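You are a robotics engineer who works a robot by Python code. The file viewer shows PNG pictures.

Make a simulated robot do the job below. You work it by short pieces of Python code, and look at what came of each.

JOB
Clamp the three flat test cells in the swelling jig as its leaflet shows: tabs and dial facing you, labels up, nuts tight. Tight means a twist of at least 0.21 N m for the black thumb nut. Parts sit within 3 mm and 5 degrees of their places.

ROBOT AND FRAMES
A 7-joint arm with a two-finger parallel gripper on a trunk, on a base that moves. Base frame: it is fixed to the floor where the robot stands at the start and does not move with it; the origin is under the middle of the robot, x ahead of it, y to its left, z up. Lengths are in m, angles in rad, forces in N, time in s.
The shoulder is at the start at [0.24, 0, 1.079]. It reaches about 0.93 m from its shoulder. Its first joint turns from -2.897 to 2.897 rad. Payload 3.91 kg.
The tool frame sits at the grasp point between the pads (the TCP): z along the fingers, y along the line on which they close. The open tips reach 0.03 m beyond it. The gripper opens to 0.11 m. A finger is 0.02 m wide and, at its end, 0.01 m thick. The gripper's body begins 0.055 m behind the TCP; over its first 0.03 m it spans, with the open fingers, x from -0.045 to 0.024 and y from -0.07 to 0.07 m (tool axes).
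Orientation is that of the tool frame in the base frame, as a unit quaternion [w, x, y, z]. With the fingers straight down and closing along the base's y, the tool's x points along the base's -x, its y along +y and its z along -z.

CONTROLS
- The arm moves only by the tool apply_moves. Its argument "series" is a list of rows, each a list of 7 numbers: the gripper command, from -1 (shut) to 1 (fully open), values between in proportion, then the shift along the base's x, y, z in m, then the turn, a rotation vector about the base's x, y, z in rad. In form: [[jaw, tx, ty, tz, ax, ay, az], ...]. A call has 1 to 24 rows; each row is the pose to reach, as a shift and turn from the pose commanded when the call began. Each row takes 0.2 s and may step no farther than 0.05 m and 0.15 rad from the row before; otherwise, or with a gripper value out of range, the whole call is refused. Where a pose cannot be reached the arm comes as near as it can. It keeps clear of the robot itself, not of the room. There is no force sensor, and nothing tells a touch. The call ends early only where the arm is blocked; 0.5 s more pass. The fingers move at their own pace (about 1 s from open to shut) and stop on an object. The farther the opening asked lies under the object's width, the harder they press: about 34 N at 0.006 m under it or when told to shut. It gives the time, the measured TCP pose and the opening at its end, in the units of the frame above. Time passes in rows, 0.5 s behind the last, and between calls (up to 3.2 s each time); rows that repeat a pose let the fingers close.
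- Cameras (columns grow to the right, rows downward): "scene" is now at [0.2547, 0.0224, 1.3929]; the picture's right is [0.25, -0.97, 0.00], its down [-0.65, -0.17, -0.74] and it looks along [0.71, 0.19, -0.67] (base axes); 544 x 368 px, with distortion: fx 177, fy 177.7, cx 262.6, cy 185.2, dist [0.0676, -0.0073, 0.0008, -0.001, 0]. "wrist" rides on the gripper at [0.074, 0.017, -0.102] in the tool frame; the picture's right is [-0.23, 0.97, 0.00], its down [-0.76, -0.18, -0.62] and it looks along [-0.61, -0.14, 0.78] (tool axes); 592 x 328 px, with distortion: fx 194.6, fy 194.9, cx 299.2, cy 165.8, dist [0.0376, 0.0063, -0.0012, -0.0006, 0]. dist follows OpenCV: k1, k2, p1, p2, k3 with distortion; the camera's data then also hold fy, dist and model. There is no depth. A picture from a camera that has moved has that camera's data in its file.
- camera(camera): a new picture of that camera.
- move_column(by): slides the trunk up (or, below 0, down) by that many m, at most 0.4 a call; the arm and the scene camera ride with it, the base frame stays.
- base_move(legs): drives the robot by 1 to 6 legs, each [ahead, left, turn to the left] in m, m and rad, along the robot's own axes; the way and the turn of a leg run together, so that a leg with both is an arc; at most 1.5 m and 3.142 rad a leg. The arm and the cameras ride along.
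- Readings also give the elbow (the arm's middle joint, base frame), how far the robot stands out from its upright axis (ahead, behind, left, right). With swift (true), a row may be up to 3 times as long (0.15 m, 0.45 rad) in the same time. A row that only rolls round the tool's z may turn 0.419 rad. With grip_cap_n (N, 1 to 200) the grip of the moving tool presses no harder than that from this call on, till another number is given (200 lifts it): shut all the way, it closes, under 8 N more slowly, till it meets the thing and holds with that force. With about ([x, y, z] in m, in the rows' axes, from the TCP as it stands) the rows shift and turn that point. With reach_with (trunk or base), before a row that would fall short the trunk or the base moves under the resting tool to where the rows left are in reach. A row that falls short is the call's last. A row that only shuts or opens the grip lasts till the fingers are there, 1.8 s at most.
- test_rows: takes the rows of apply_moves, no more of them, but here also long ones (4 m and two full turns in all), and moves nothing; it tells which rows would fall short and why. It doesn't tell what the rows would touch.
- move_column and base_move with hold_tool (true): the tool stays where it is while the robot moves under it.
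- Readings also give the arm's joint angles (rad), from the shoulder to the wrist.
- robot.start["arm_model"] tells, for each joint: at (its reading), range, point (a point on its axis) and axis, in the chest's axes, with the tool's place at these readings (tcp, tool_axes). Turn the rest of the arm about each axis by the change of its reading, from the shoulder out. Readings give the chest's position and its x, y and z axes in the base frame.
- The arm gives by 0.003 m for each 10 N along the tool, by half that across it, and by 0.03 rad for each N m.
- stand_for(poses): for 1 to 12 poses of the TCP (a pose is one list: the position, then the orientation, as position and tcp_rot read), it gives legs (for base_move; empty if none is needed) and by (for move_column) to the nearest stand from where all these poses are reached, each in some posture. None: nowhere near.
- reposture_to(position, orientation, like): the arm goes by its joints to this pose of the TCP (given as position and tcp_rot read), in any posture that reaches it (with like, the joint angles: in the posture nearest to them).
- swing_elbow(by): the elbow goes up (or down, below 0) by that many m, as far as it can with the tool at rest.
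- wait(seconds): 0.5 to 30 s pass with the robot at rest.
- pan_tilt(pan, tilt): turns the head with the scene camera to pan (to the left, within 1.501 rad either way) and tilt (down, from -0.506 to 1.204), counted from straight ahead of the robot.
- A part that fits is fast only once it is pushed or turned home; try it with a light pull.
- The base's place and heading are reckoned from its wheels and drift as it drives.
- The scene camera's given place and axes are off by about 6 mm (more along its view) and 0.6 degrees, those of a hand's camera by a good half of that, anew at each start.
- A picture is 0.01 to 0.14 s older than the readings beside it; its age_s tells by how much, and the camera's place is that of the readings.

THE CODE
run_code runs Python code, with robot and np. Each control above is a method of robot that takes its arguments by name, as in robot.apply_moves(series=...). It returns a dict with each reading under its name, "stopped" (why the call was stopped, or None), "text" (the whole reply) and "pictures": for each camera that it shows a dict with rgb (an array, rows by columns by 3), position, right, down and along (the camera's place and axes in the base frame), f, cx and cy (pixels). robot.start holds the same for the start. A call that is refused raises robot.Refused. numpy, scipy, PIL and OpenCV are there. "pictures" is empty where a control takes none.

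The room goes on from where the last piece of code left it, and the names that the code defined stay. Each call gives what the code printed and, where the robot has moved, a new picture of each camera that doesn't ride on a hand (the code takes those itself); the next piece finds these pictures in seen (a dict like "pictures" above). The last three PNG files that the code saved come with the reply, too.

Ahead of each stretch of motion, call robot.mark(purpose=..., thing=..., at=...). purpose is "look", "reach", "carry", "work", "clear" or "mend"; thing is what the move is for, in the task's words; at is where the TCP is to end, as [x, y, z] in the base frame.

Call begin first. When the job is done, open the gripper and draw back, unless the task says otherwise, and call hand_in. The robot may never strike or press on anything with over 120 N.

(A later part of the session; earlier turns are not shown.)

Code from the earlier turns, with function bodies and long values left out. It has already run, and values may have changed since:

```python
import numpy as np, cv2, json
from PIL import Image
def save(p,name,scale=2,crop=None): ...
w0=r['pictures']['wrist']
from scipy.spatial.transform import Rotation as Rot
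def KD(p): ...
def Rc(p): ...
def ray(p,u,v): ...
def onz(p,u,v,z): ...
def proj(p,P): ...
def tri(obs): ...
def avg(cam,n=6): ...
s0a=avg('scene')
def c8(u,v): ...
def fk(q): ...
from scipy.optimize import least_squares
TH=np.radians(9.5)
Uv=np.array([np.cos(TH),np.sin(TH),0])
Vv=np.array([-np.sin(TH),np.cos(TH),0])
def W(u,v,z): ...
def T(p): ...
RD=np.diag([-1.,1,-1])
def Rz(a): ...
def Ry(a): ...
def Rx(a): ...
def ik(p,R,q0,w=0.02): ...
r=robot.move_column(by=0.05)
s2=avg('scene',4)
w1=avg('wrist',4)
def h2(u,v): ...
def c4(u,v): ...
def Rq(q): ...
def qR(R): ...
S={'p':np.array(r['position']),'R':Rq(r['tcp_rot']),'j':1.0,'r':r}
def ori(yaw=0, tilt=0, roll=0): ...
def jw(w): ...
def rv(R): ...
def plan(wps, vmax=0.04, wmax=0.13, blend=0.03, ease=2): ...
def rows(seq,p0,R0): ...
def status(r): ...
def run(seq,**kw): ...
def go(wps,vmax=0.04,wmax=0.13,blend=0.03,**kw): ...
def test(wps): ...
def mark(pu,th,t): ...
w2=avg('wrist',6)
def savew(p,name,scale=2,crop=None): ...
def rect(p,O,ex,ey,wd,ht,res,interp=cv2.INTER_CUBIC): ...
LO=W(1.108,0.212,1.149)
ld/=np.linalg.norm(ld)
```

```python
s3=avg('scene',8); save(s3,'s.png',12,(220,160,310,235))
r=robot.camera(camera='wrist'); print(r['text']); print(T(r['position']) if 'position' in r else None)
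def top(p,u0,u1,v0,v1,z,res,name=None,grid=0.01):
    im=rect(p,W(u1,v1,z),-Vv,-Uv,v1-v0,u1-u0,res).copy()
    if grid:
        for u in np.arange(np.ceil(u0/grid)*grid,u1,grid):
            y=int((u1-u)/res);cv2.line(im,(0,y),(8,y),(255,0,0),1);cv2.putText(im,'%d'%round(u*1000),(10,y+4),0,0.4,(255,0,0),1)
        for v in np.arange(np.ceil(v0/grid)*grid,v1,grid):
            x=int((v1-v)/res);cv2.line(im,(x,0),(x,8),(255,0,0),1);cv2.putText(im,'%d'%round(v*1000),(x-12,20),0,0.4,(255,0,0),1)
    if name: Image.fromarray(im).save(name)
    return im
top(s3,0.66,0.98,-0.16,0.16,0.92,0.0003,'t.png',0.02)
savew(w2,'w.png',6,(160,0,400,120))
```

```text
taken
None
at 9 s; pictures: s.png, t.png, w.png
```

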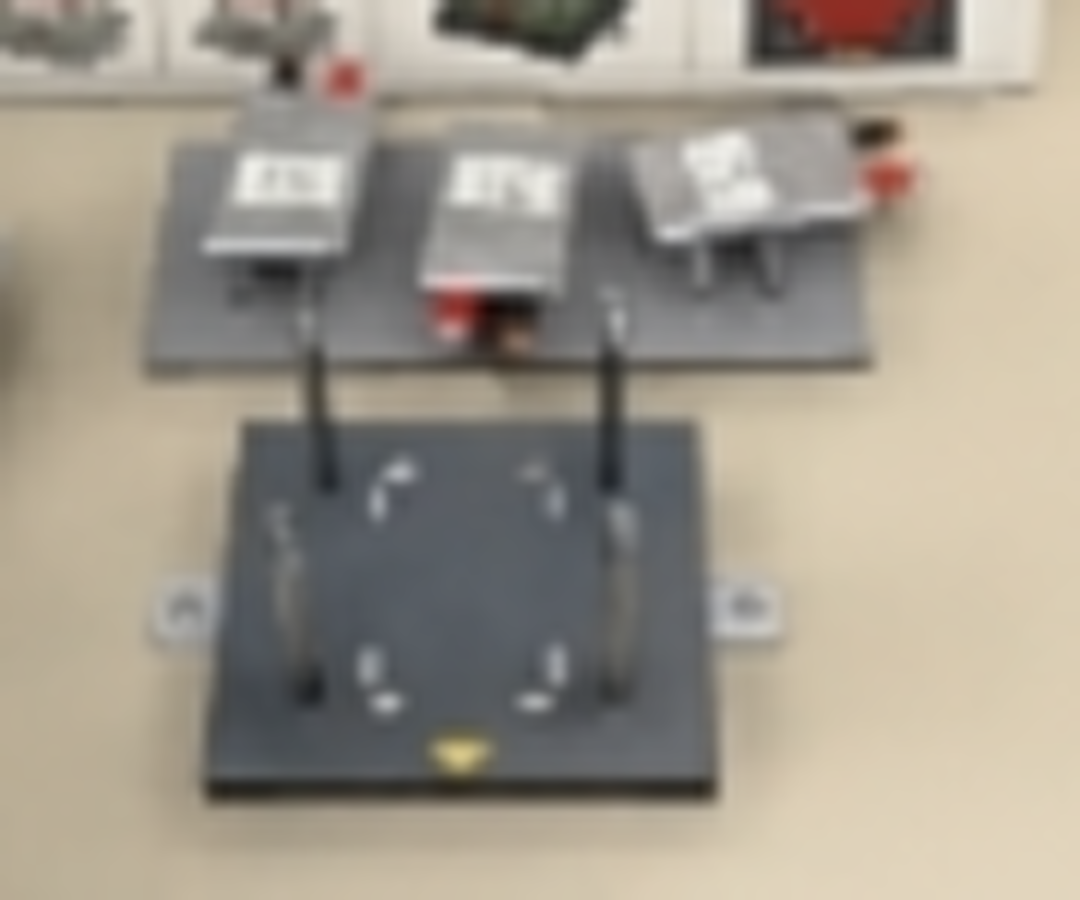

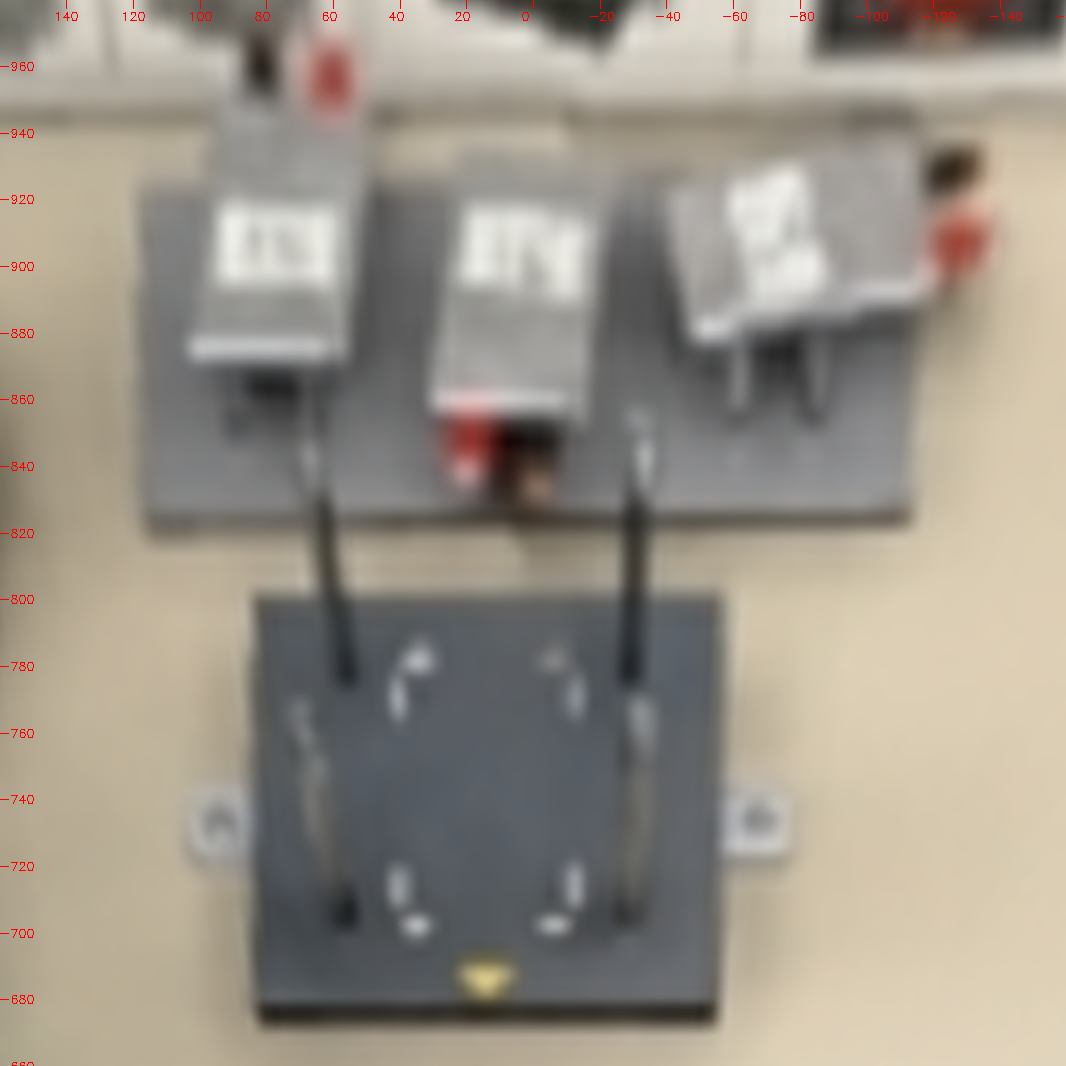

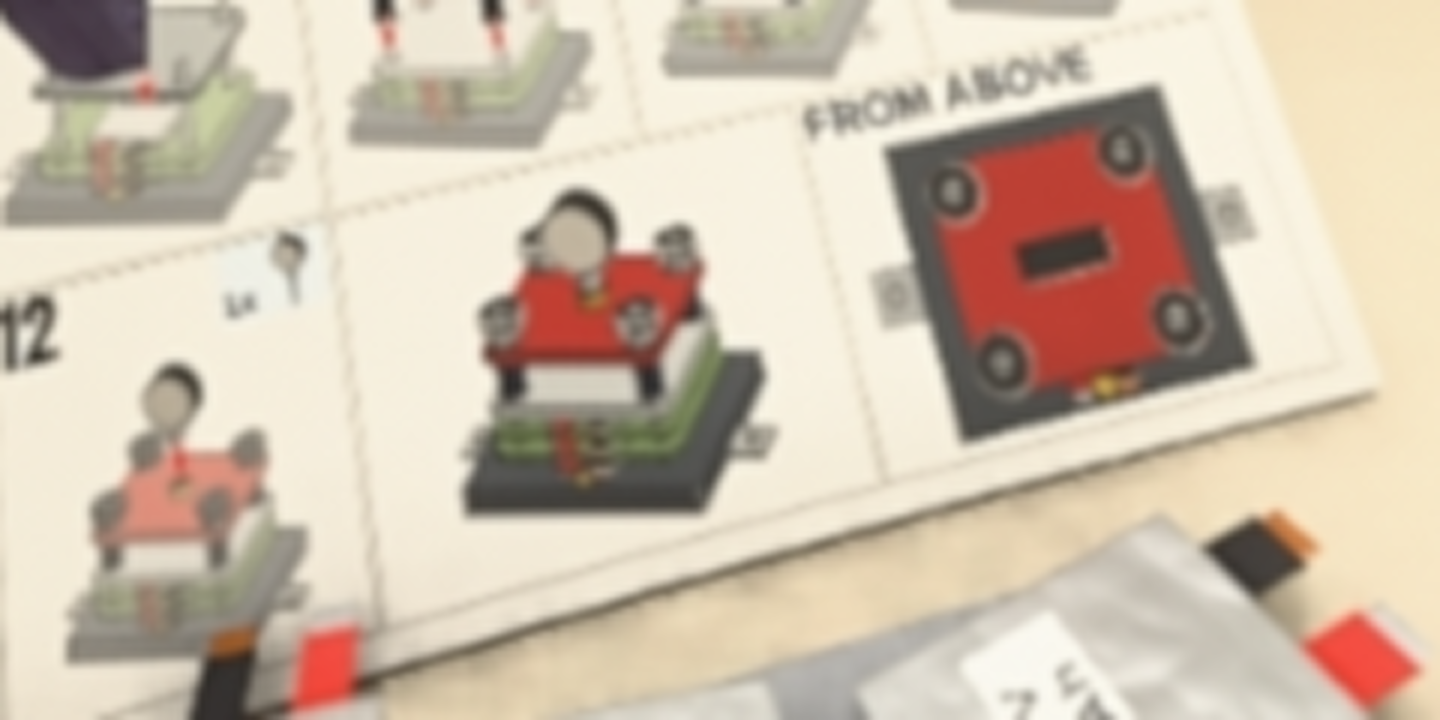

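```python
def snap(n=5):
    p=avg('wrist',n); r=S['r']; p['tp']=np.array(r['position']);p['tR']=Rq(r['tcp_rot']);p['w']=r['gripper_width'];p['q']=r['joint angles']
    LOG.append(p); return p
LOG=[]
mark('reach','first test cell',(0.885,0.006,1.03))
go([((0.885,0.006,1.03),ori(-7),jw(0.068))])
w3=snap(); savew(w3,'w.png',2)
print(w3['position'],w3['tR'].T@(w3['position']-w3['tp']))
print(w3['tR'].T@Rc(w3))
top(w3,0.82,0.98,-0.14,0.13,0.925,0.0002,'t.png',0.01);
```

```text
t 10.8 T [0.8816 0.0063 1.0313] err mm [-3.4  0.3  1.3] rot [ 0.   -0.11 -0.09] w 0.0682 q [-0.901, 1.656, 1.372, 1.763, 1.447, 1.747, 2.382] stop None
[0.7928 0.1661 1.1324] [ 0.0748  0.0176 -0.1013]
[[-0.2265 -0.7619 -0.6068]
 [ 0.974  -0.1761 -0.1424]
 [ 0.0016 -0.6233  0.782 ]]
at 11 s; pictures: scene, w.png, t.png
```

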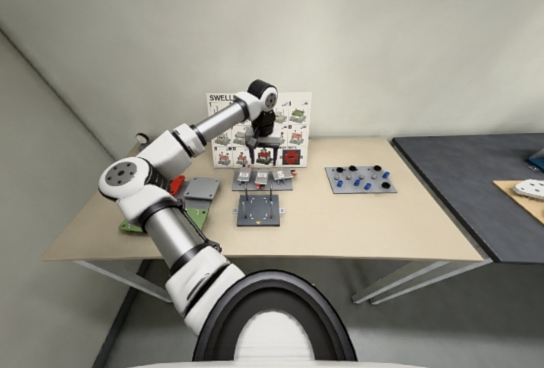

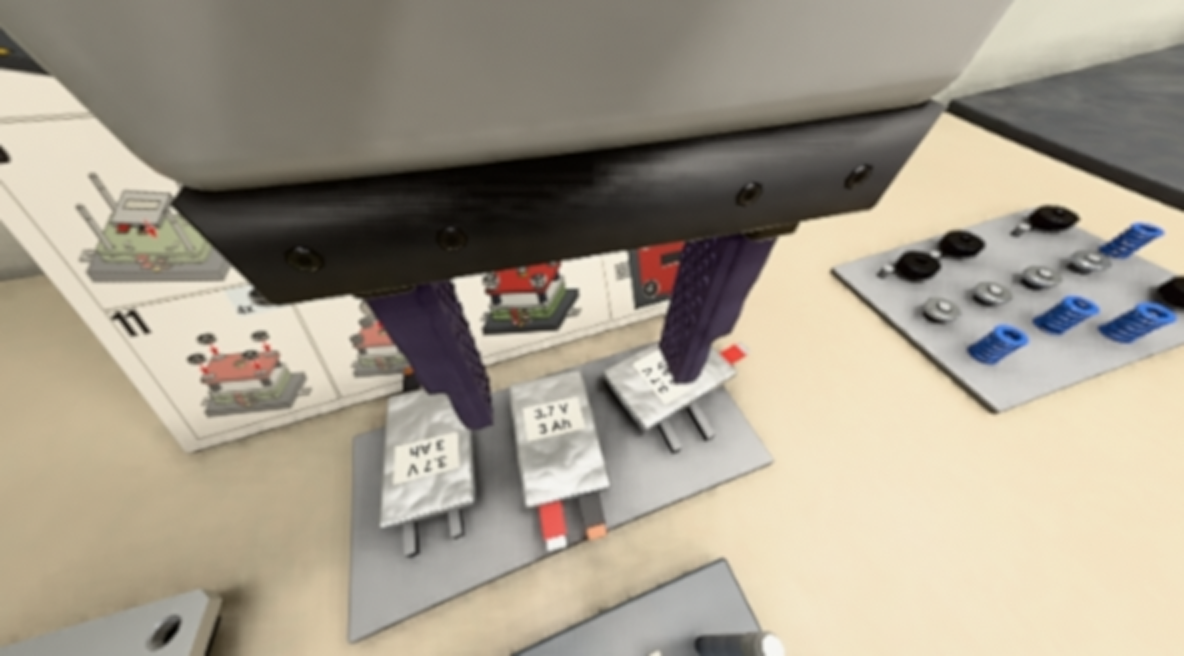

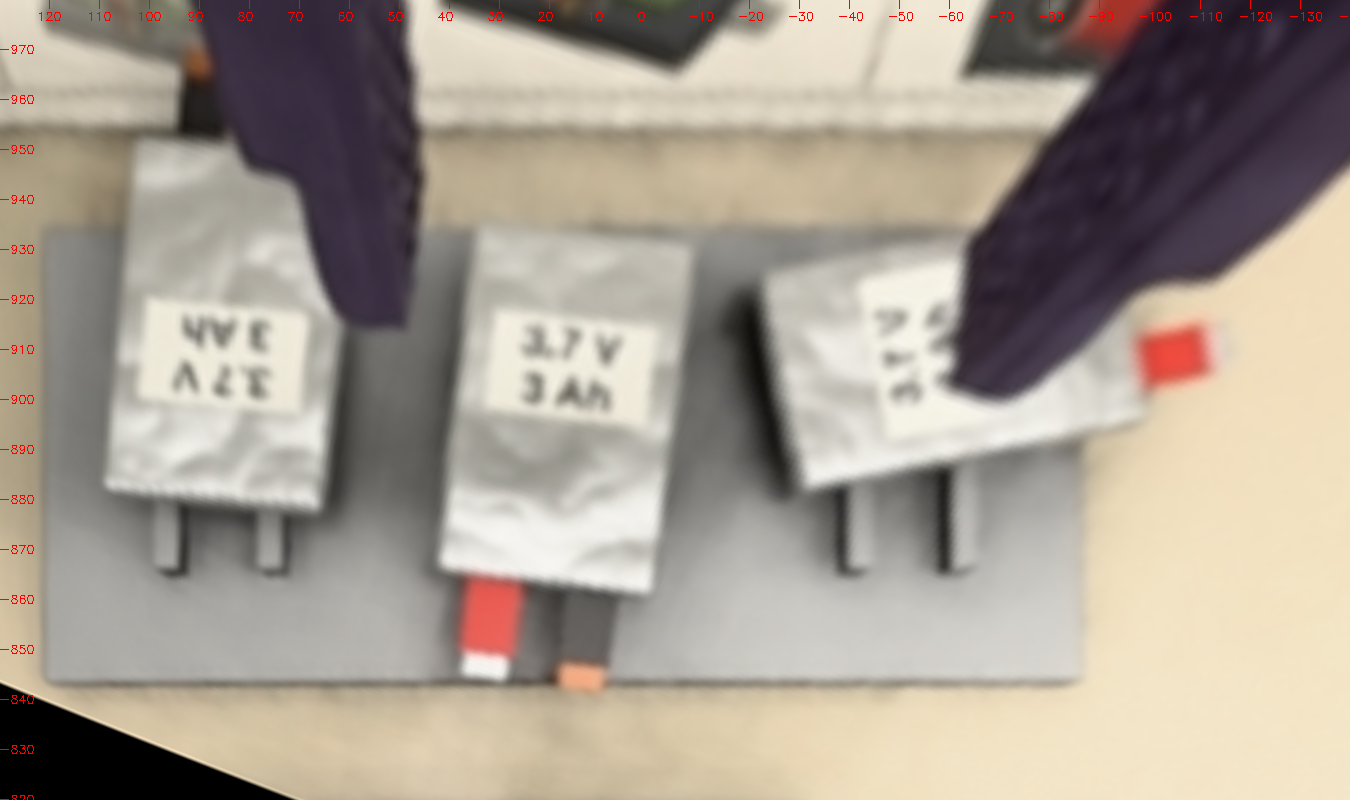

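```python
CP0=np.array([0.074,0.017,-0.102]); 
def orth(M): U,_,V=np.linalg.svd(M); return U@V
CR0=orth(w3['tR'].T@Rc(w3))
for p in (w0,): print(RD.T@(p['position']-np.array([0.5162,-0.3116,1.1437])), Rq([0.0,-0.001,1,0]).T@Rc(p))
def toolcam(p,CP=None,CR=None):
    q=dict(p);CP=CP0 if CP is None else CP;CR=CR0 if CR is None else CR
    q.update(position=CP,right=CR[:,0],down=CR[:,1],along=CR[:,2]);return q
def view(p,box,scale,name,pts=None,lines=None,flip=False):
    x0,y0,x1,y1=[int(b) for b in box];x0=max(x0,0);y0=max(y0,0)
    im=cv2.resize(np.ascontiguousarray(p['rgb'][y0:y1,x0:x1]),None,fx=scale,fy=scale,interpolation=cv2.INTER_CUBIC)
    f=lambda q:(int(round((q[0]-x0+0.5)*scale*16-8)),int(round((q[1]-y0+0.5)*scale*16-8)))
    for L in (lines or []):
        for a,b in zip(L[:-1],L[1:]): cv2.line(im,f(a),f(b),(0,255,0),1,cv2.LINE_AA,4)
    for q in (pts if pts is not None else []): cv2.circle(im,f(q),32,(255,0,255),-1,cv2.LINE_AA,4)
    st=10 if scale>=5 else 20
    for x in range((x0//st+1)*st,x1,st):
        X=int((x-x0+0.5)*scale);cv2.line(im,(X,0),(X,6),(255,0,0),1);cv2.putText(im,str(x),(X-12,18),0,0.4,(255,0,0),1)
    for y in range((y0//st+1)*st,y1,st):
        Y=int((y-y0+0.5)*scale);cv2.line(im,(0,Y),(6,Y),(255,0,0),1);cv2.putText(im,str(y),(8,Y+4),0,0.4,(255,0,0),1)
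    if name: Image.fromarray(im).save(name)
    return im
def gam(p,g=0.5): q=dict(p);q['rgb']=(255*(p['rgb']/255.)**g).astype(np.uint8);return q
def fing(p,w):
    return [proj(toolcam(p),[(0.01,s*w/2,-0.03),(0.01,s*w/2,0.03),(-0.01,s*w/2,0.03),(-0.01,s*w/2,-0.03)]) for s in(1,-1)]
view(gam(w3),(190,100,410,215),6,'a.png',lines=fing(w3,0.0682));
view(gam(w1),(160,95,470,225),4,'b.png',lines=fing(w1,0.11));
```

```text
[ 0.0754  0.0147 -0.1014] [[-0.2303 -0.7614 -0.606 ]
 [ 0.9731 -0.18   -0.1437]
 [ 0.0004 -0.6228  0.7824]]
at 11 s; pictures: a.png, b.png
```

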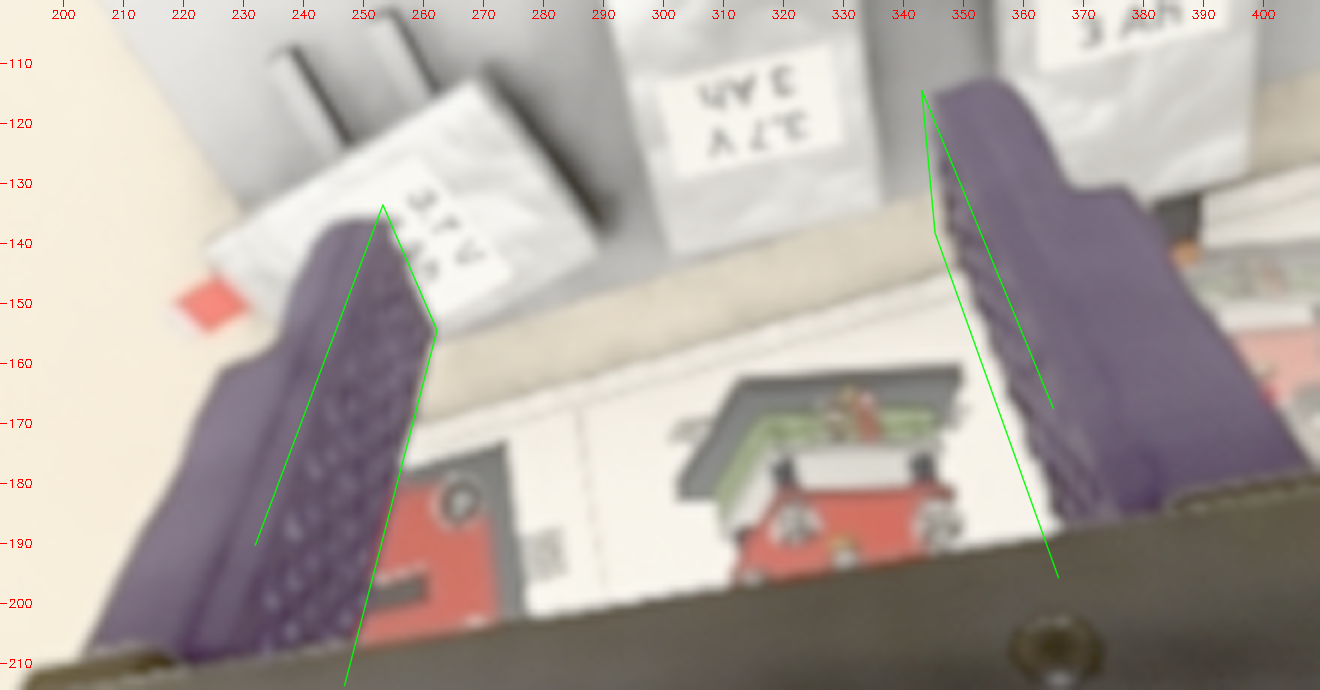

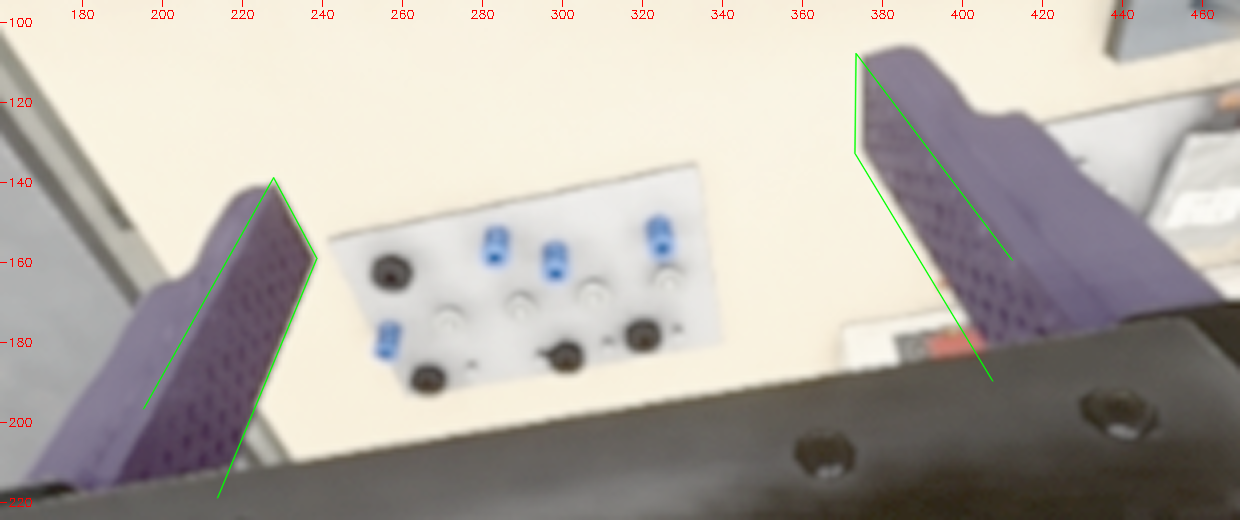

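```python
view(w3,(195,0,425,150),6,'a.png');
view(w1,(420,0,592,170),6,'b.png');
view(w2,(150,0,380,60),6,'c.png');
tc=toolcam(w3)
for uv in [(346,115),(354,113),(367,131),(377,130),(407,176),(253,136),(246,136),(235,158),(227,161),(204,207)]:
    o,d=ray(tc,*uv);print(uv,o+d*(0.01-o[0])/d[0])
```

```text
(346, 115) [0.01   0.0358 0.0283]
(354, 113) [0.01   0.0414 0.0287]
(367, 131) [0.01   0.0433 0.0019]
(377, 130) [0.01   0.0487 0.0008]
(407, 176) [ 0.01    0.0487 -0.0397]
(253, 136) [ 0.01   -0.0336  0.0263]
(246, 136) [ 0.01   -0.0398  0.0286]
(235, 158) [ 0.01   -0.041   0.0007]
(227, 161) [ 0.01   -0.0461 -0.001 ]
(204, 207) [ 0.01   -0.0464 -0.0386]
at 11 s; pictures: a.png, b.png, c.png
```

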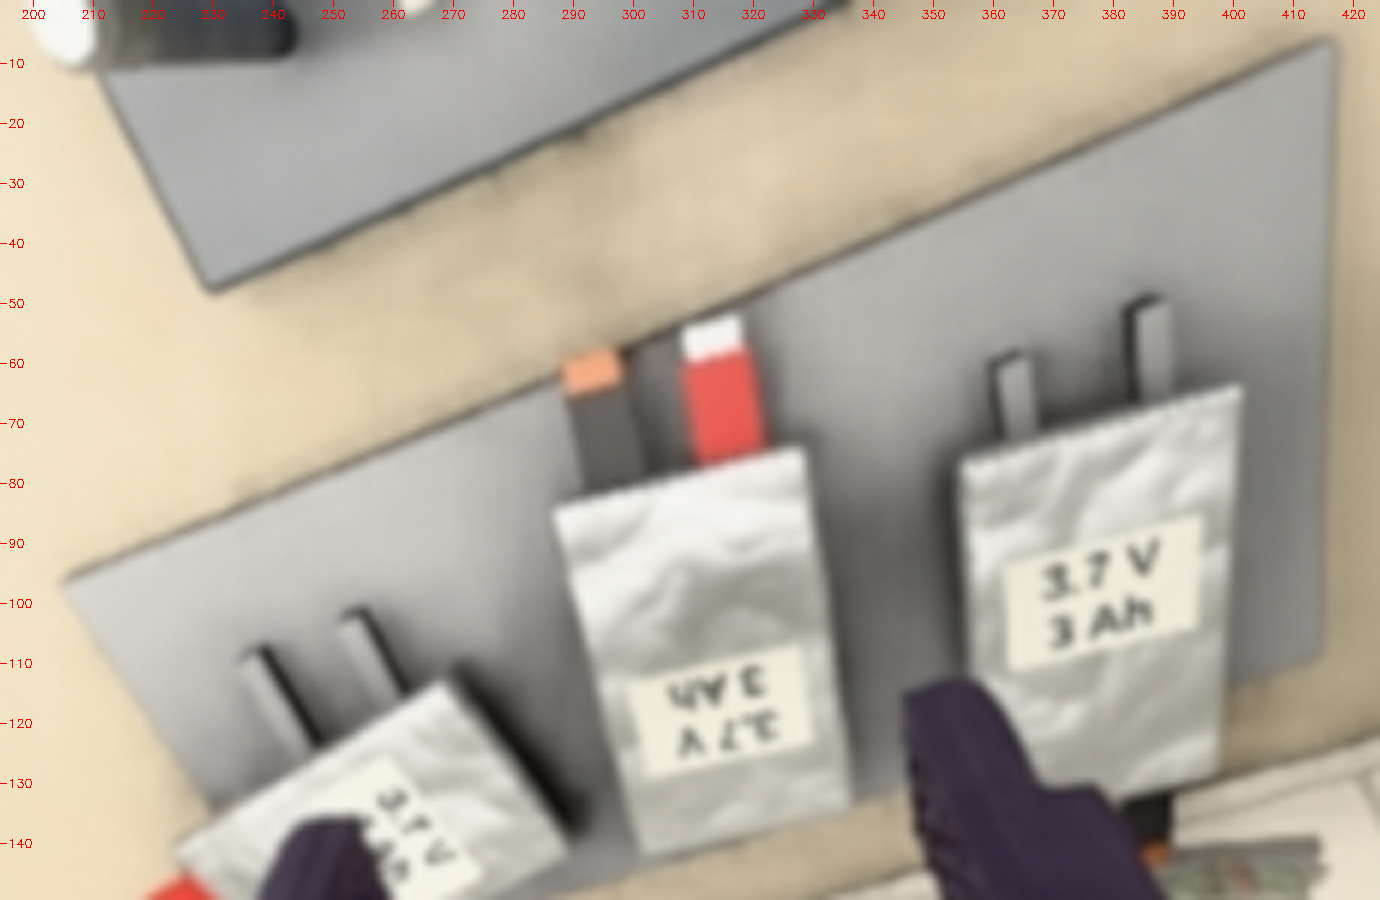

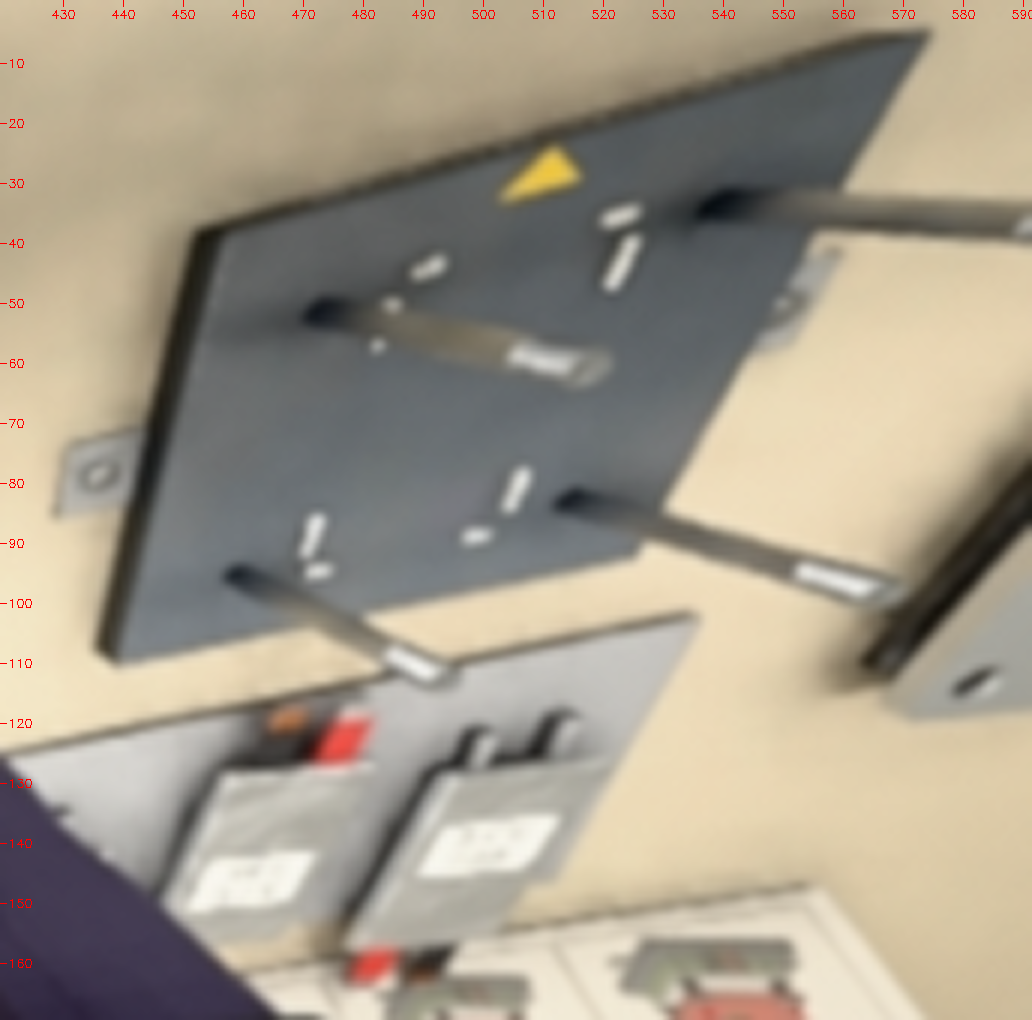

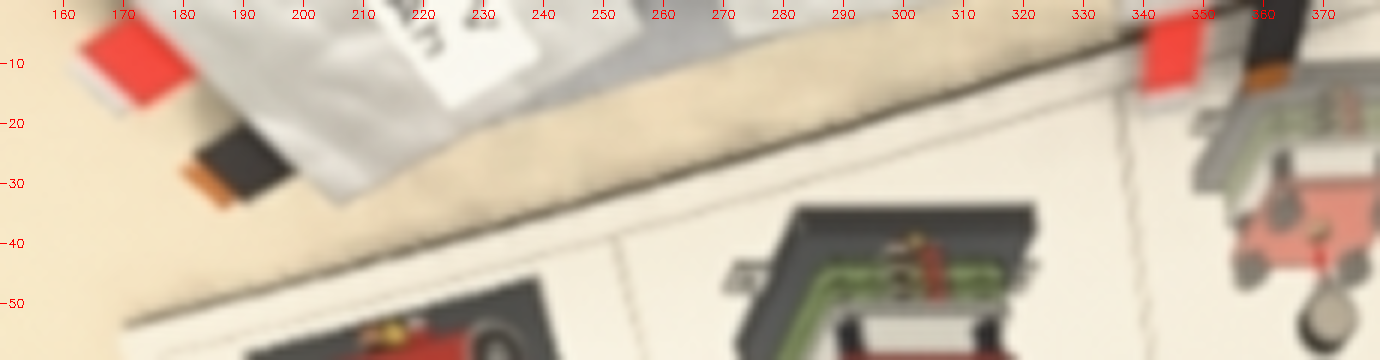

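```python
def c12(u,v): return (220+u/12-0.46,160+v/12-0.46)
F=dict(
 lblM_FL=[(w3,327.5,107),(w1,472,141.2),(s3,*c12(449,205))],
 lblM_BR=[(w3,302.7,129.2),(w1,450.5,151.7),(s3,*c12(571,160))],
 lblL_FL=[(w3,395.2,85.3),(w1,512.5,135.2),(s3,*c12(231,205))],
 lblL_BR=[(w3,362.7,111),(w1,489,146),(s3,*c12(347,155))],
 M_FR=[(w3,286.8,84.5),(w1,456.3,128)],
 L_FR=[(w3,354.8,76.5),(w1,492.5,128.5)],
 M_BR=[(w3,301,142.5),(w2,272,5.5)],
 R_BL=[(w3,289,142),(w2,256.5,4.5)],
 redM=[(w3,315,67),(w1,476.5,123)],
 trayFL=[(w3,416.5,5.8),(w1,535.7,102.2),(s3,*c12(146,362))],
 jigBR=[(w3,229.5,48),(w1,439.3,110),(s3,*c12(696,424))],
 postBRbase=[(w3,240.5,5),(w1,459,95.2),(s3,*c12(610,484))],
 postBRtop=[(w3,204,4),(w1,493.5,112)],
 postBLtop=[(w1,566,97.5),(s3,*c12(303,285))],
 postFRtop=[(w1,517.5,60.7),(s3,*c12(626,512))],
 tri=[(w1,510.3,28.7),(s3,*c12(461,752))],
)
for n,o in F.items():
    X,e=tri(o);X2,e2=tri(o[:2]);print(n,T(X),e,T(X2),e2)
```

```text
lblM_FL [0.9049 0.028  0.9074] [0.005, 0.0022, 0.0056] [0.9083 0.0332 0.9009] [0.0005, 0.0005]
lblM_BR [ 0.9232 -0.0117  0.9091] [0.0075, 0.002, 0.0087] [ 0.927  -0.0057  0.9014] [0.0005, 0.0005]
lblL_FL [0.9056 0.1024 0.9093] [0.0055, 0.0014, 0.0047] [0.9122 0.1114 0.8992] [0.0001, 0.0001]
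lblL_BR [0.9223 0.0638 0.9134] [0.0063, 0.0023, 0.0057] [0.9289 0.072  0.9021] [0.0006, 0.0006]
M_FR [ 0.8683 -0.0043  0.8946] [0.0008, 0.0008] [ 0.8683 -0.0043  0.8946] [0.0008, 0.0008]
L_FR [0.8886 0.0713 0.8929] [0.0, 0.0] [0.8886 0.0713 0.8929] [0.0, 0.0]
M_BR [ 0.9389 -0.0128  0.9122] [0.0005, 0.0005] [ 0.9389 -0.0128  0.9122] [0.0005, 0.0005]
R_BL [ 0.9347 -0.0288  0.9095] [0.0013, 0.0013] [ 0.9347 -0.0288  0.9095] [0.0013, 0.0013]
redM [0.8627 0.0315 0.897 ] [0.0003, 0.0003] [0.8627 0.0315 0.897 ] [0.0003, 0.0003]
trayFL [0.8462 0.1271 0.8947] [0.0061, 0.0031, 0.005] [0.8508 0.1387 0.8817] [0.0003, 0.0003]
jigBR [ 0.8149 -0.0517  0.8974] [0.0055, 0.0032, 0.0074] [ 0.8155 -0.0473  0.8926] [0.0005, 0.0005]
postBRbase [ 0.7902 -0.0232  0.8994] [0.0058, 0.0028, 0.0074] [ 0.7906 -0.0183  0.8943] [0.0002, 0.0002]
postBRtop [ 0.7895 -0.0191  0.9807] [0.0009, 0.0009] [ 0.7895 -0.0191  0.9807] [0.0009, 0.0009]
postBLtop [0.7845 0.0575 0.9952] [0.0042, 0.0042] [0.7845 0.0575 0.9952] [0.0042, 0.0042]
postFRtop [ 0.7096 -0.0295  0.996 ] [0.002, 0.002] [ 0.7096 -0.0295  0.996 ] [0.002, 0.002]
tri [0.6913 0.014  0.9111] [0.0006, 0.0006] [0.6913 0.014  0.9111] [0.0006, 0.0006]
at 11 s; pictures: none, as the robot has not moved
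```

```python
Cs=T(np.array([onz(w3,*q,0.906) for q in [(286.8,84.5),(328.3,74.8),(336.2,133.5),(301,142.5)]]));print(Cs,Cs.mean(0),np.linalg.norm(Cs[0]-Cs[1]),np.linalg.norm(Cs[1]-Cs[2]))
d=(Cs[2]+Cs[3]-Cs[0]-Cs[1]);print(np.degrees(np.arctan2(d[1],d[0])))
w2.update(cmd=W(0.89,0,1.11),cR=ori(0,38),tp=W(0.8876,0.0018,1.1104));w3.update(cmd=S['p'].copy(),cR=S['R'].copy())
def snap(n=5):
    p=avg('wrist',n); r=S['r']; p['tp']=np.array(r['position']);p['tR']=Rq(r['tcp_rot']);p['w']=r['gripper_width'];p['q']=r['joint angles']
    p['cmd']=S['p'].copy();p['cR']=S['R'].copy();p['chest']=np.array(r['chest position']);p['chR']=np.array(r['chest axes']).T
    LOG.append(p); return p
def camtcp(p):
    R=Rc(p)@CR0.T; return p['position']-R@CP0,R
c=Cs.mean(0)
tgt=(c[0]+0.003,c[1]-0.001,0.972)
mark('reach','first test cell',(tgt[0],tgt[1],0.925))
go([(tgt,ori(-6.3),jw(0.068))])
w4=snap()
for p in (w2,w3,w4):
    t,R=camtcp(p);print('read',(T(p['tp'])-T(p['cmd']))*1e3,'cam',(T(t)-T(p['cmd']))*1e3,np.degrees(rv(R@p['cR'].T)))
view(w4,(170,0,450,210),5,'a.png');
```

```text
[[ 0.8662 -0.0029  0.906 ]
 [ 0.8726  0.0429  0.906 ]
 [ 0.9452  0.0345  0.906 ]
 [ 0.9422 -0.0135  0.906 ]] [0.9065 0.0152 0.906 ] 0.046179309421075274 0.07309231124835985
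-7.295924042871199
t 12.0 T [0.9088 0.015  0.9715] err mm [-0.7  0.8 -0.5] rot [ 0.11  0.   -0.34] w 0.0682 q [-0.873, 1.588, 1.468, 1.691, 1.543, 1.67, 2.436] stop None
read [-2.4  1.8  0.4] cam [-1.6262  0.2881  0.3624] [-0.0626  0.1951 -0.1293]
read [-3.3732  0.2757  1.3   ] cam [-4.1226  0.9343  0.5489] [ 0.0025 -0.1145 -0.0939]
read [-0.6875  0.7734 -0.5   ] cam [-0.4745  0.3351 -0.5846] [ 0.0854 -0.1794 -0.3106]
at 12 s; pictures: scene, a.png
```

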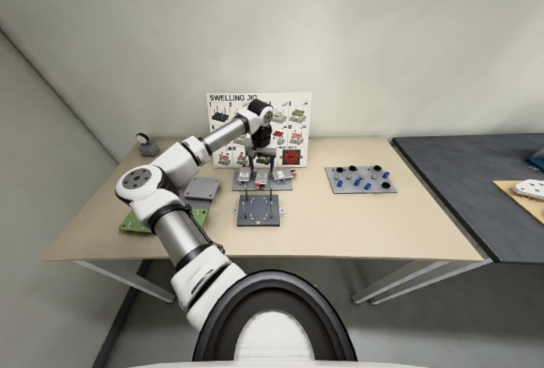

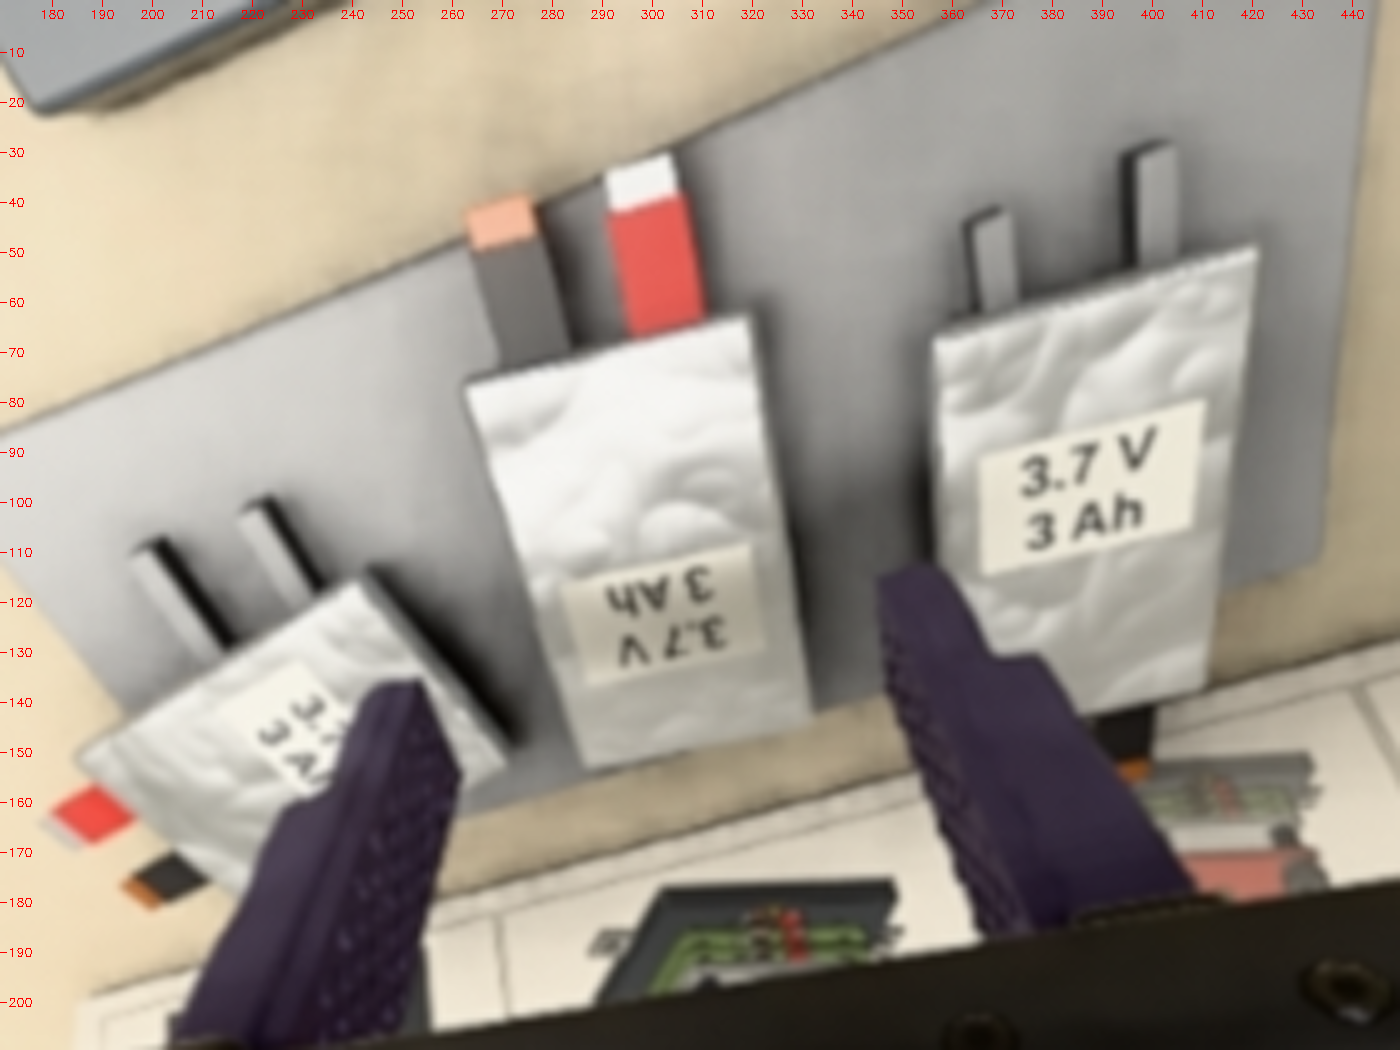

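```python
def c5(u,v): return (170+u/5-0.5,v/5-0.5)
F['lblM_FL'].append((w4,*c5(750,543)));F['lblM_BR'].append((w4,*c5(584,686)))
F['lblL_FL'].append((w4,*c5(1207,398)));F['lblL_BR'].append((w4,*c5(985,577)))
F['M_FR']=[(w3,286.8,84.5),(w4,*c5(466,387))];F['L_FR']=[(w3,354.8,76.5),(w4,*c5(934,341))]
F['M_FL']=[(w3,328.3,74.8),(w4,*c5(748,317))]
F['L_FL']=[(w3,401.5,64),(w4,*c5(1257,247))]
F['M_BL']=[(w3,336.2,133.5),(w4,*c5(815,720))]
F['M_BR'].append((w4,*c5(586,769)));F['R_BL'].append((w4,*c5(507,766)))
F['R_FL']=[(w3,268.5,113),(w4,*c5(358,581))]
F['R_FR']=[(w3,223.5,141),(w4,*c5(76,757))]
F['R_BR']=[(w2,206.3,33.8)]
F['redM'].append((w4,*c5(657,268)))
F['jigBR'].append((w4,*c5(40,115)))
F['trayBL']=[(w3,414.8,109),(w4,*c5(1320,560))]
F['redR']=[(w2,172.5,9.5),(w4,*c5(93,815))]
F['leafBR']=[(w2,169.8,53.8),(w4,*c5(78,992)),(w1,370.5,175.8)]
F['railL']=[(w3,387,50.5),(w4,*c5(1156,150))]
F['railR']=[(w3,236.5,109),(w4,*c5(140,553))]
del F['R_BR']
def ba(F,verbose=True,fingers=True):
    ims=[]
    for o in F.values():
        for p,_,_ in o:
            if not any(p is q for q in ims): ims.append(p)
    names=list(F);X0=np.array([tri(F[n])[0] for n in names])
    isw=[p['f']>190 for p in ims]
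    base=[]
    for p,w in zip(ims,isw):
        if w:
            t,R=camtcp(p)
            if 'tp' in p: t=(t+p['tp'])/2
            base.append((t,R))
        else: base.append((np.array(p['position']),Rc(p)))
    obs=[(next(i for i,q in enumerate(ims) if q is p),k,u,v) for k,n in enumerate(names) for p,u,v in F[n]]
    def cam(i,x):
        t,R=base[i];d=x[12+6*i:18+6*i]
        t=t+d[:3];R=Rot.from_rotvec(d[3:]).as_matrix()@R
        if isw[i]: return t+R@(CP0+x[:3]),R@Rot.from_rotvec(x[3:6]).as_matrix()@CR0
        return t+R@x[6:9],R@Rot.from_rotvec(x[9:12]).as_matrix()
    n0=12+6*len(ims)
    def pj(p,c):
        K,D=KD(p);x=c[...,0]/c[...,2];y=c[...,1]/c[...,2];r2=x*x+y*y;k=1+D[0]*r2+D[1]*r2*r2
        return np.stack([K[0,0]*(x*k+2*D[2]*x*y+D[3]*(r2+2*x*x))+K[0,2],K[1,1]*(y*k+D[2]*(r2+2*y*y)+2*D[3]*x*y)+K[1,2]],-1)
    def f(x):
        X=x[n0:-3].reshape(-1,3);cs=[cam(i,x) for i in range(len(ims))];r=[]
        for i,k,u,v in obs:
            r.append((pj(ims[i],(X[k]-cs[i][0])@cs[i][1])-(u,v))/0.45)
        r+= [x[:3]/0.002,x[3:6]/0.004,x[6:9]/np.array([0.004,0.004,0.007]),x[9:12]/0.007]
        for i in range(len(ims)): d=x[12+6*i:18+6*i];r+=[d[:3]/0.0005,d[3:]/0.0012]
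        cp=CP0+x[:3];cr=Rot.from_rotvec(x[3:6]).as_matrix()@CR0;fx,fy,fz=x[-3:]
        for w,sx,sy,u,v in FING:
            r.append((pj(w3,(np.array([sx*(0.01+fx),sy*(w/2+fy),0.03+fz])-cp)@cr)-(u,v))/0.6)
        r.append(x[-3:]/0.001)
        return np.concatenate(r)
    s=least_squares(f,np.r_[np.zeros(n0),X0.ravel(),0,0,0],loss='soft_l1',f_scale=2,x_scale=0.001)
    x=s.x;cov=np.linalg.inv(s.jac.T@s.jac);sd=np.sqrt(np.diag(cov))
    X=x[n0:-3].reshape(-1,3);res=s.fun[:2*len(obs)].reshape(-1,2)*0.45
    if verbose:
        print('wrist',x[:3]*1e3,np.degrees(x[3:6]),'sd',sd[:3]*1e3,np.degrees(sd[3:6]));print('scene',x[6:9]*1e3,np.degrees(x[9:12]),'fing',x[-3:]*1e3)
        for k,n in enumerate(names): print(n,T(X[k]),(sd[n0+3*k:n0+3*k+3]*1e3).round(1),[round(float(np.linalg.norm(res[j])),1) for j,o in enumerate(obs) if o[1]==k])
        print('rms',np.sqrt((res**2).mean()))
    return x,dict(zip(names,T(X)))
FING=[(0.0682,1,1,345.2,115),(0.0682,-1,1,346.7,138),(0.0682,1,-1,253.5,135.3),(0.0682,-1,-1,261.8,154.5),(0.11,1,1,375.3,108.8),(0.11,-1,1,375.3,132),(0.11,1,-1,228.5,140.7),(0.11,-1,-1,238,159.3)]
xb,PB=ba(F)
```

```text
wrist [ 0.7694 -0.0718 -1.3833] [0.0369 0.0238 0.1622] sd [0.7333 0.4119 0.9178] [0.1354 0.1598 0.1033]
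scene [-3.49    4.6406 -3.468 ] [ 0.0096 -0.6639  0.0782] fing [-0.598   1.0652 -0.6737]
lblM_FL [0.9094 0.0331 0.9009] [1.1 0.6 2.1] [0.3, 0.3, 0.7, 0.1]
lblM_BR [ 0.9265 -0.0065  0.9022] [1.2 0.6 1.8] [0.6, 0.4, 0.4, 0.4]
lblL_FL [0.9134 0.1122 0.8981] [1.3 1.2 2.7] [0.2, 0.3, 0.7, 0.1]
lblL_BR [0.9304 0.0725 0.9014] [1.4 0.8 2.4] [0.6, 0.3, 0.1, 0.3]
M_FR [ 0.8678 -0.004   0.9008] [1.6 1.2 5.8] [0.0, 0.0]
L_FR [0.8927 0.0733 0.8829] [ 4.5  3.5 16. ] [0.2, 0.2]
M_BR [ 0.9474 -0.0152  0.8984] [2.9 0.7 4.2] [0.4, 0.4, 0.2]
R_BL [ 0.9421 -0.0321  0.8968] [2.5 0.9 3.7] [0.2, 0.3, 0.1]
redM [0.8631 0.0314 0.8968] [0.9 0.6 2. ] [0.3, 0.3, 0.1]
trayFL [0.8514 0.1395 0.8813] [1.  1.4 2.8] [0.3, 0.6, 0.5]
jigBR [ 0.8159 -0.0479  0.8932] [0.8 0.7 1.5] [0.2, 0.5, 0.1, 0.3]
postBRbase [ 0.7906 -0.0185  0.8948] [0.9 0.7 1.7] [0.0, 0.1, 0.2]
postBRtop [ 0.79   -0.0194  0.9822] [0.8 0.6 1.4] [0.2, 0.9]
postBLtop [0.79   0.0704 0.9819] [1.4 2.3 2.5] [0.4, 1.3]
postFRtop [ 0.7131 -0.0198  0.9842] [1.1 1.9 2.3] [0.1, 0.3]
tri [0.6949 0.0258 0.8965] [1.1 2.1 3. ] [0.1, 0.2]
M_FL [0.8715 0.0428 0.9115] [2.2 0.8 9.1] [0.1, 0.1]
L_FL [0.8941 0.1206 0.8945] [1.8 2.9 6.2] [0.2, 0.2]
M_BL [0.9459 0.0351 0.9078] [ 8.8  1.4 13.9] [0.8, 0.6]
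R_FL [ 0.8921 -0.0394  0.8992] [2.2 1.9 5.4] [0.1, 0.1]
R_FR [ 0.9064 -0.1147  0.9017] [2.2 2.7 3.9] [0.1, 0.1]
trayBL [0.9606 0.1394 0.8833] [4.3 4.6 7.9] [0.0, 0.0]
redR [ 0.9221 -0.1254  0.8978] [1.8 1.7 2.4] [0.0, 0.1]
leafBR [ 0.9807 -0.1852  0.8843] [1.4 1.1 1.6] [0.4, 0.6, 0.2]
railL [0.8771 0.1087 0.8878] [1.4 2.5 6.5] [0.4, 0.3]
railR [ 0.8741 -0.0749  0.8984] [1.5 2.1 4. ] [0.2, 0.1]
rms 0.2633783368064991
at 12 s; pictures: none, as the robot has not moved
```

```python
CAL={'p':CP0+xb[:3],'R':Rot.from_rotvec(xb[3:6]).as_matrix()@CR0}
def tcp(p):
    t,R=camtcp(p)
    if 'tp' in p: t=(t+p['tp'])/2
    return t,R
def fx(p):
    q=dict(p)
    if p['f']>190:
        t,R=tcp(p);pos=t+R@CAL['p'];M=R@CAL['R']
    else:
        R=Rc(p);pos=p['position']+R@xb[6:9];M=R@Rot.from_rotvec(xb[9:12]).as_matrix()
    q.update(position=pos,right=M[:,0],down=M[:,1],along=M[:,2]);return q
def tcam(p): return toolcam(p,CAL['p'],CAL['R'])
RT=Rz(TH)
def tab(p):   # camera expressed in the table frame
    q=fx(p);M=RT.T@Rc(q);q.update(position=RT.T@q['position'],right=M[:,0],down=M[:,1],along=M[:,2]);return q
def rectfit(c,uv,z,dims=None):
    P=np.array([onz(c,*q,z) for q in uv])[:,:2]   # FR,FL,BL,BR in the part's frame (None-free)
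    sg=np.array([(-1,-1),(-1,1),(1,1),(1,-1)])[:len(P)]
    def f(x):
        L,Wd=dims if dims else x[3:5]
        return ((sg*[L/2,Wd/2])@Rz(x[2])[:2,:2].T+x[:2]-P).ravel()
    d=P[2]-P[1];s=least_squares(f,np.r_[P.mean(0),np.arctan2(d[1],d[0]),0.07,0.05][:3 if dims else 5]);x=s.x.copy();x[2]=np.degrees(x[2]);return x,np.abs(s.fun).max()
c=tab(w4)
print('M',rectfit(c,[c5(466,387),c5(748,317),c5(815,720),c5(586,769)],0.901))
print('L',rectfit(c,[c5(934,341),c5(1257,247),c5(1205,689)],0.901))
print('R',rectfit(c,[c5(76,757),c5(358,581),c5(507,766)],0.901))
top(fx(w4),0.83,0.99,-0.14,0.14,0.901,0.0002,'t.png',0.01);
```

```text
M (array([ 0.9097,  0.0153, -6.5618,  0.0781,  0.0487]), np.float64(0.000781229946617789))
L (array([ 0.9293,  0.0908, -5.0009,  0.0791,  0.0477]), np.float64(0.00017307041514980082))
R (array([ 0.9231, -0.0722, 10.7857,  0.0484,  0.0777]), np.float64(0.00039159892032684246))
at 12 s; pictures: t.png
```

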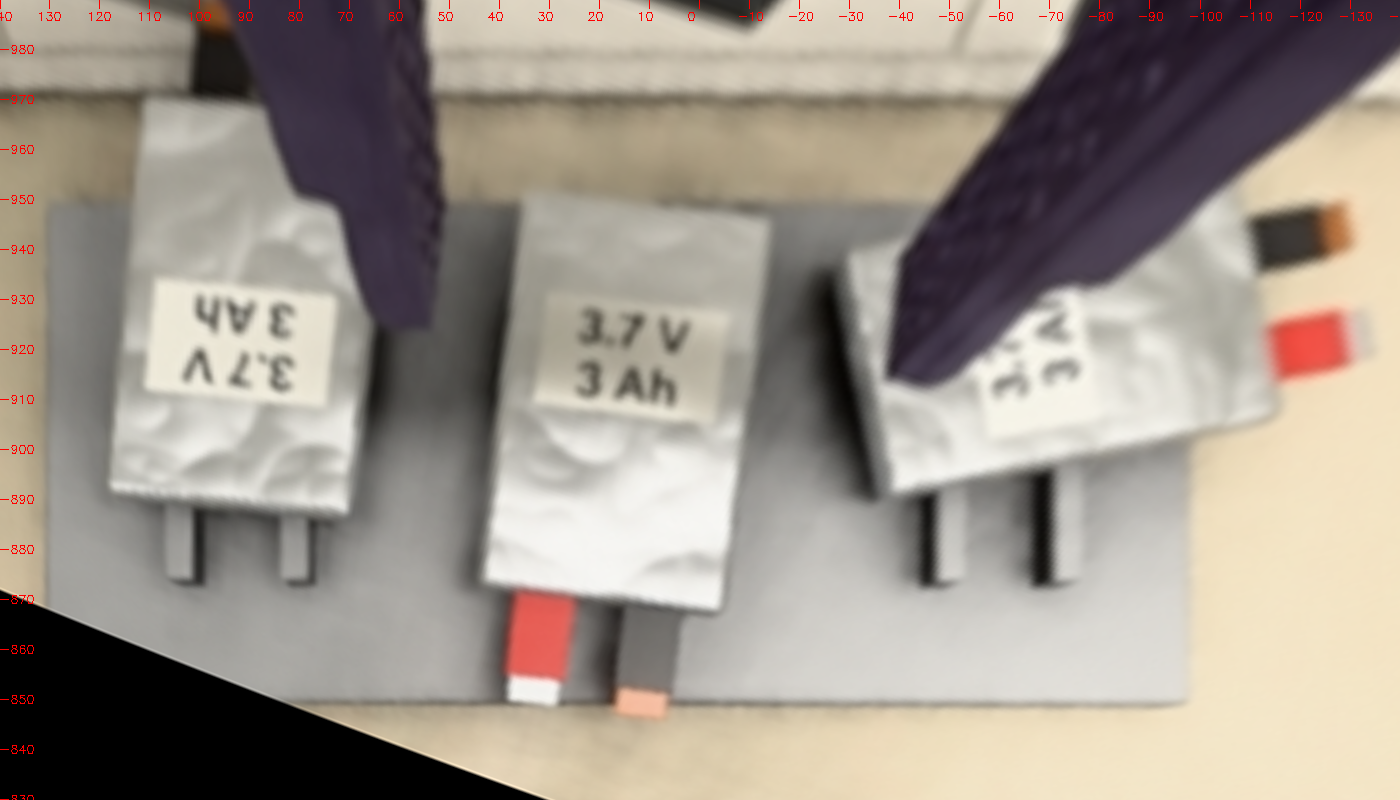

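```python
def tip2tcp(tip,R): return np.array(tip,float)-0.03*(RT.T@R)[:,2]
def along(yaw): a=np.radians(yaw);return np.array([np.cos(a),np.sin(a),0])
yaw=-6.4;Rg=ori(yaw,8)
g=tip2tcp(np.array([0.9102,0.015,0.8962])+0.009*along(yaw),Rg)
mark('reach','first test cell',g)
go([(g+[0,0,0.018],Rg,jw(0.060)),(g,Rg,jw(0.060))],vmax=[0.02,0.012])
w5=snap();t,R=tcp(w5);print(T(t)-g)
view(w5,(170,0,450,210),5,'a.png');
```

```text
t 13.0 T [0.9137 0.0149 0.9258] err mm [-1.3  0.4 -0.1] rot [-0.1   0.19 -0.12] w 0.0604 q [-0.934, 1.522, 1.534, 1.791, 1.703, 1.517, 2.4] stop None
[-0.0018  0.0007 -0.0004]
at 13 s; pictures: scene, a.png
```

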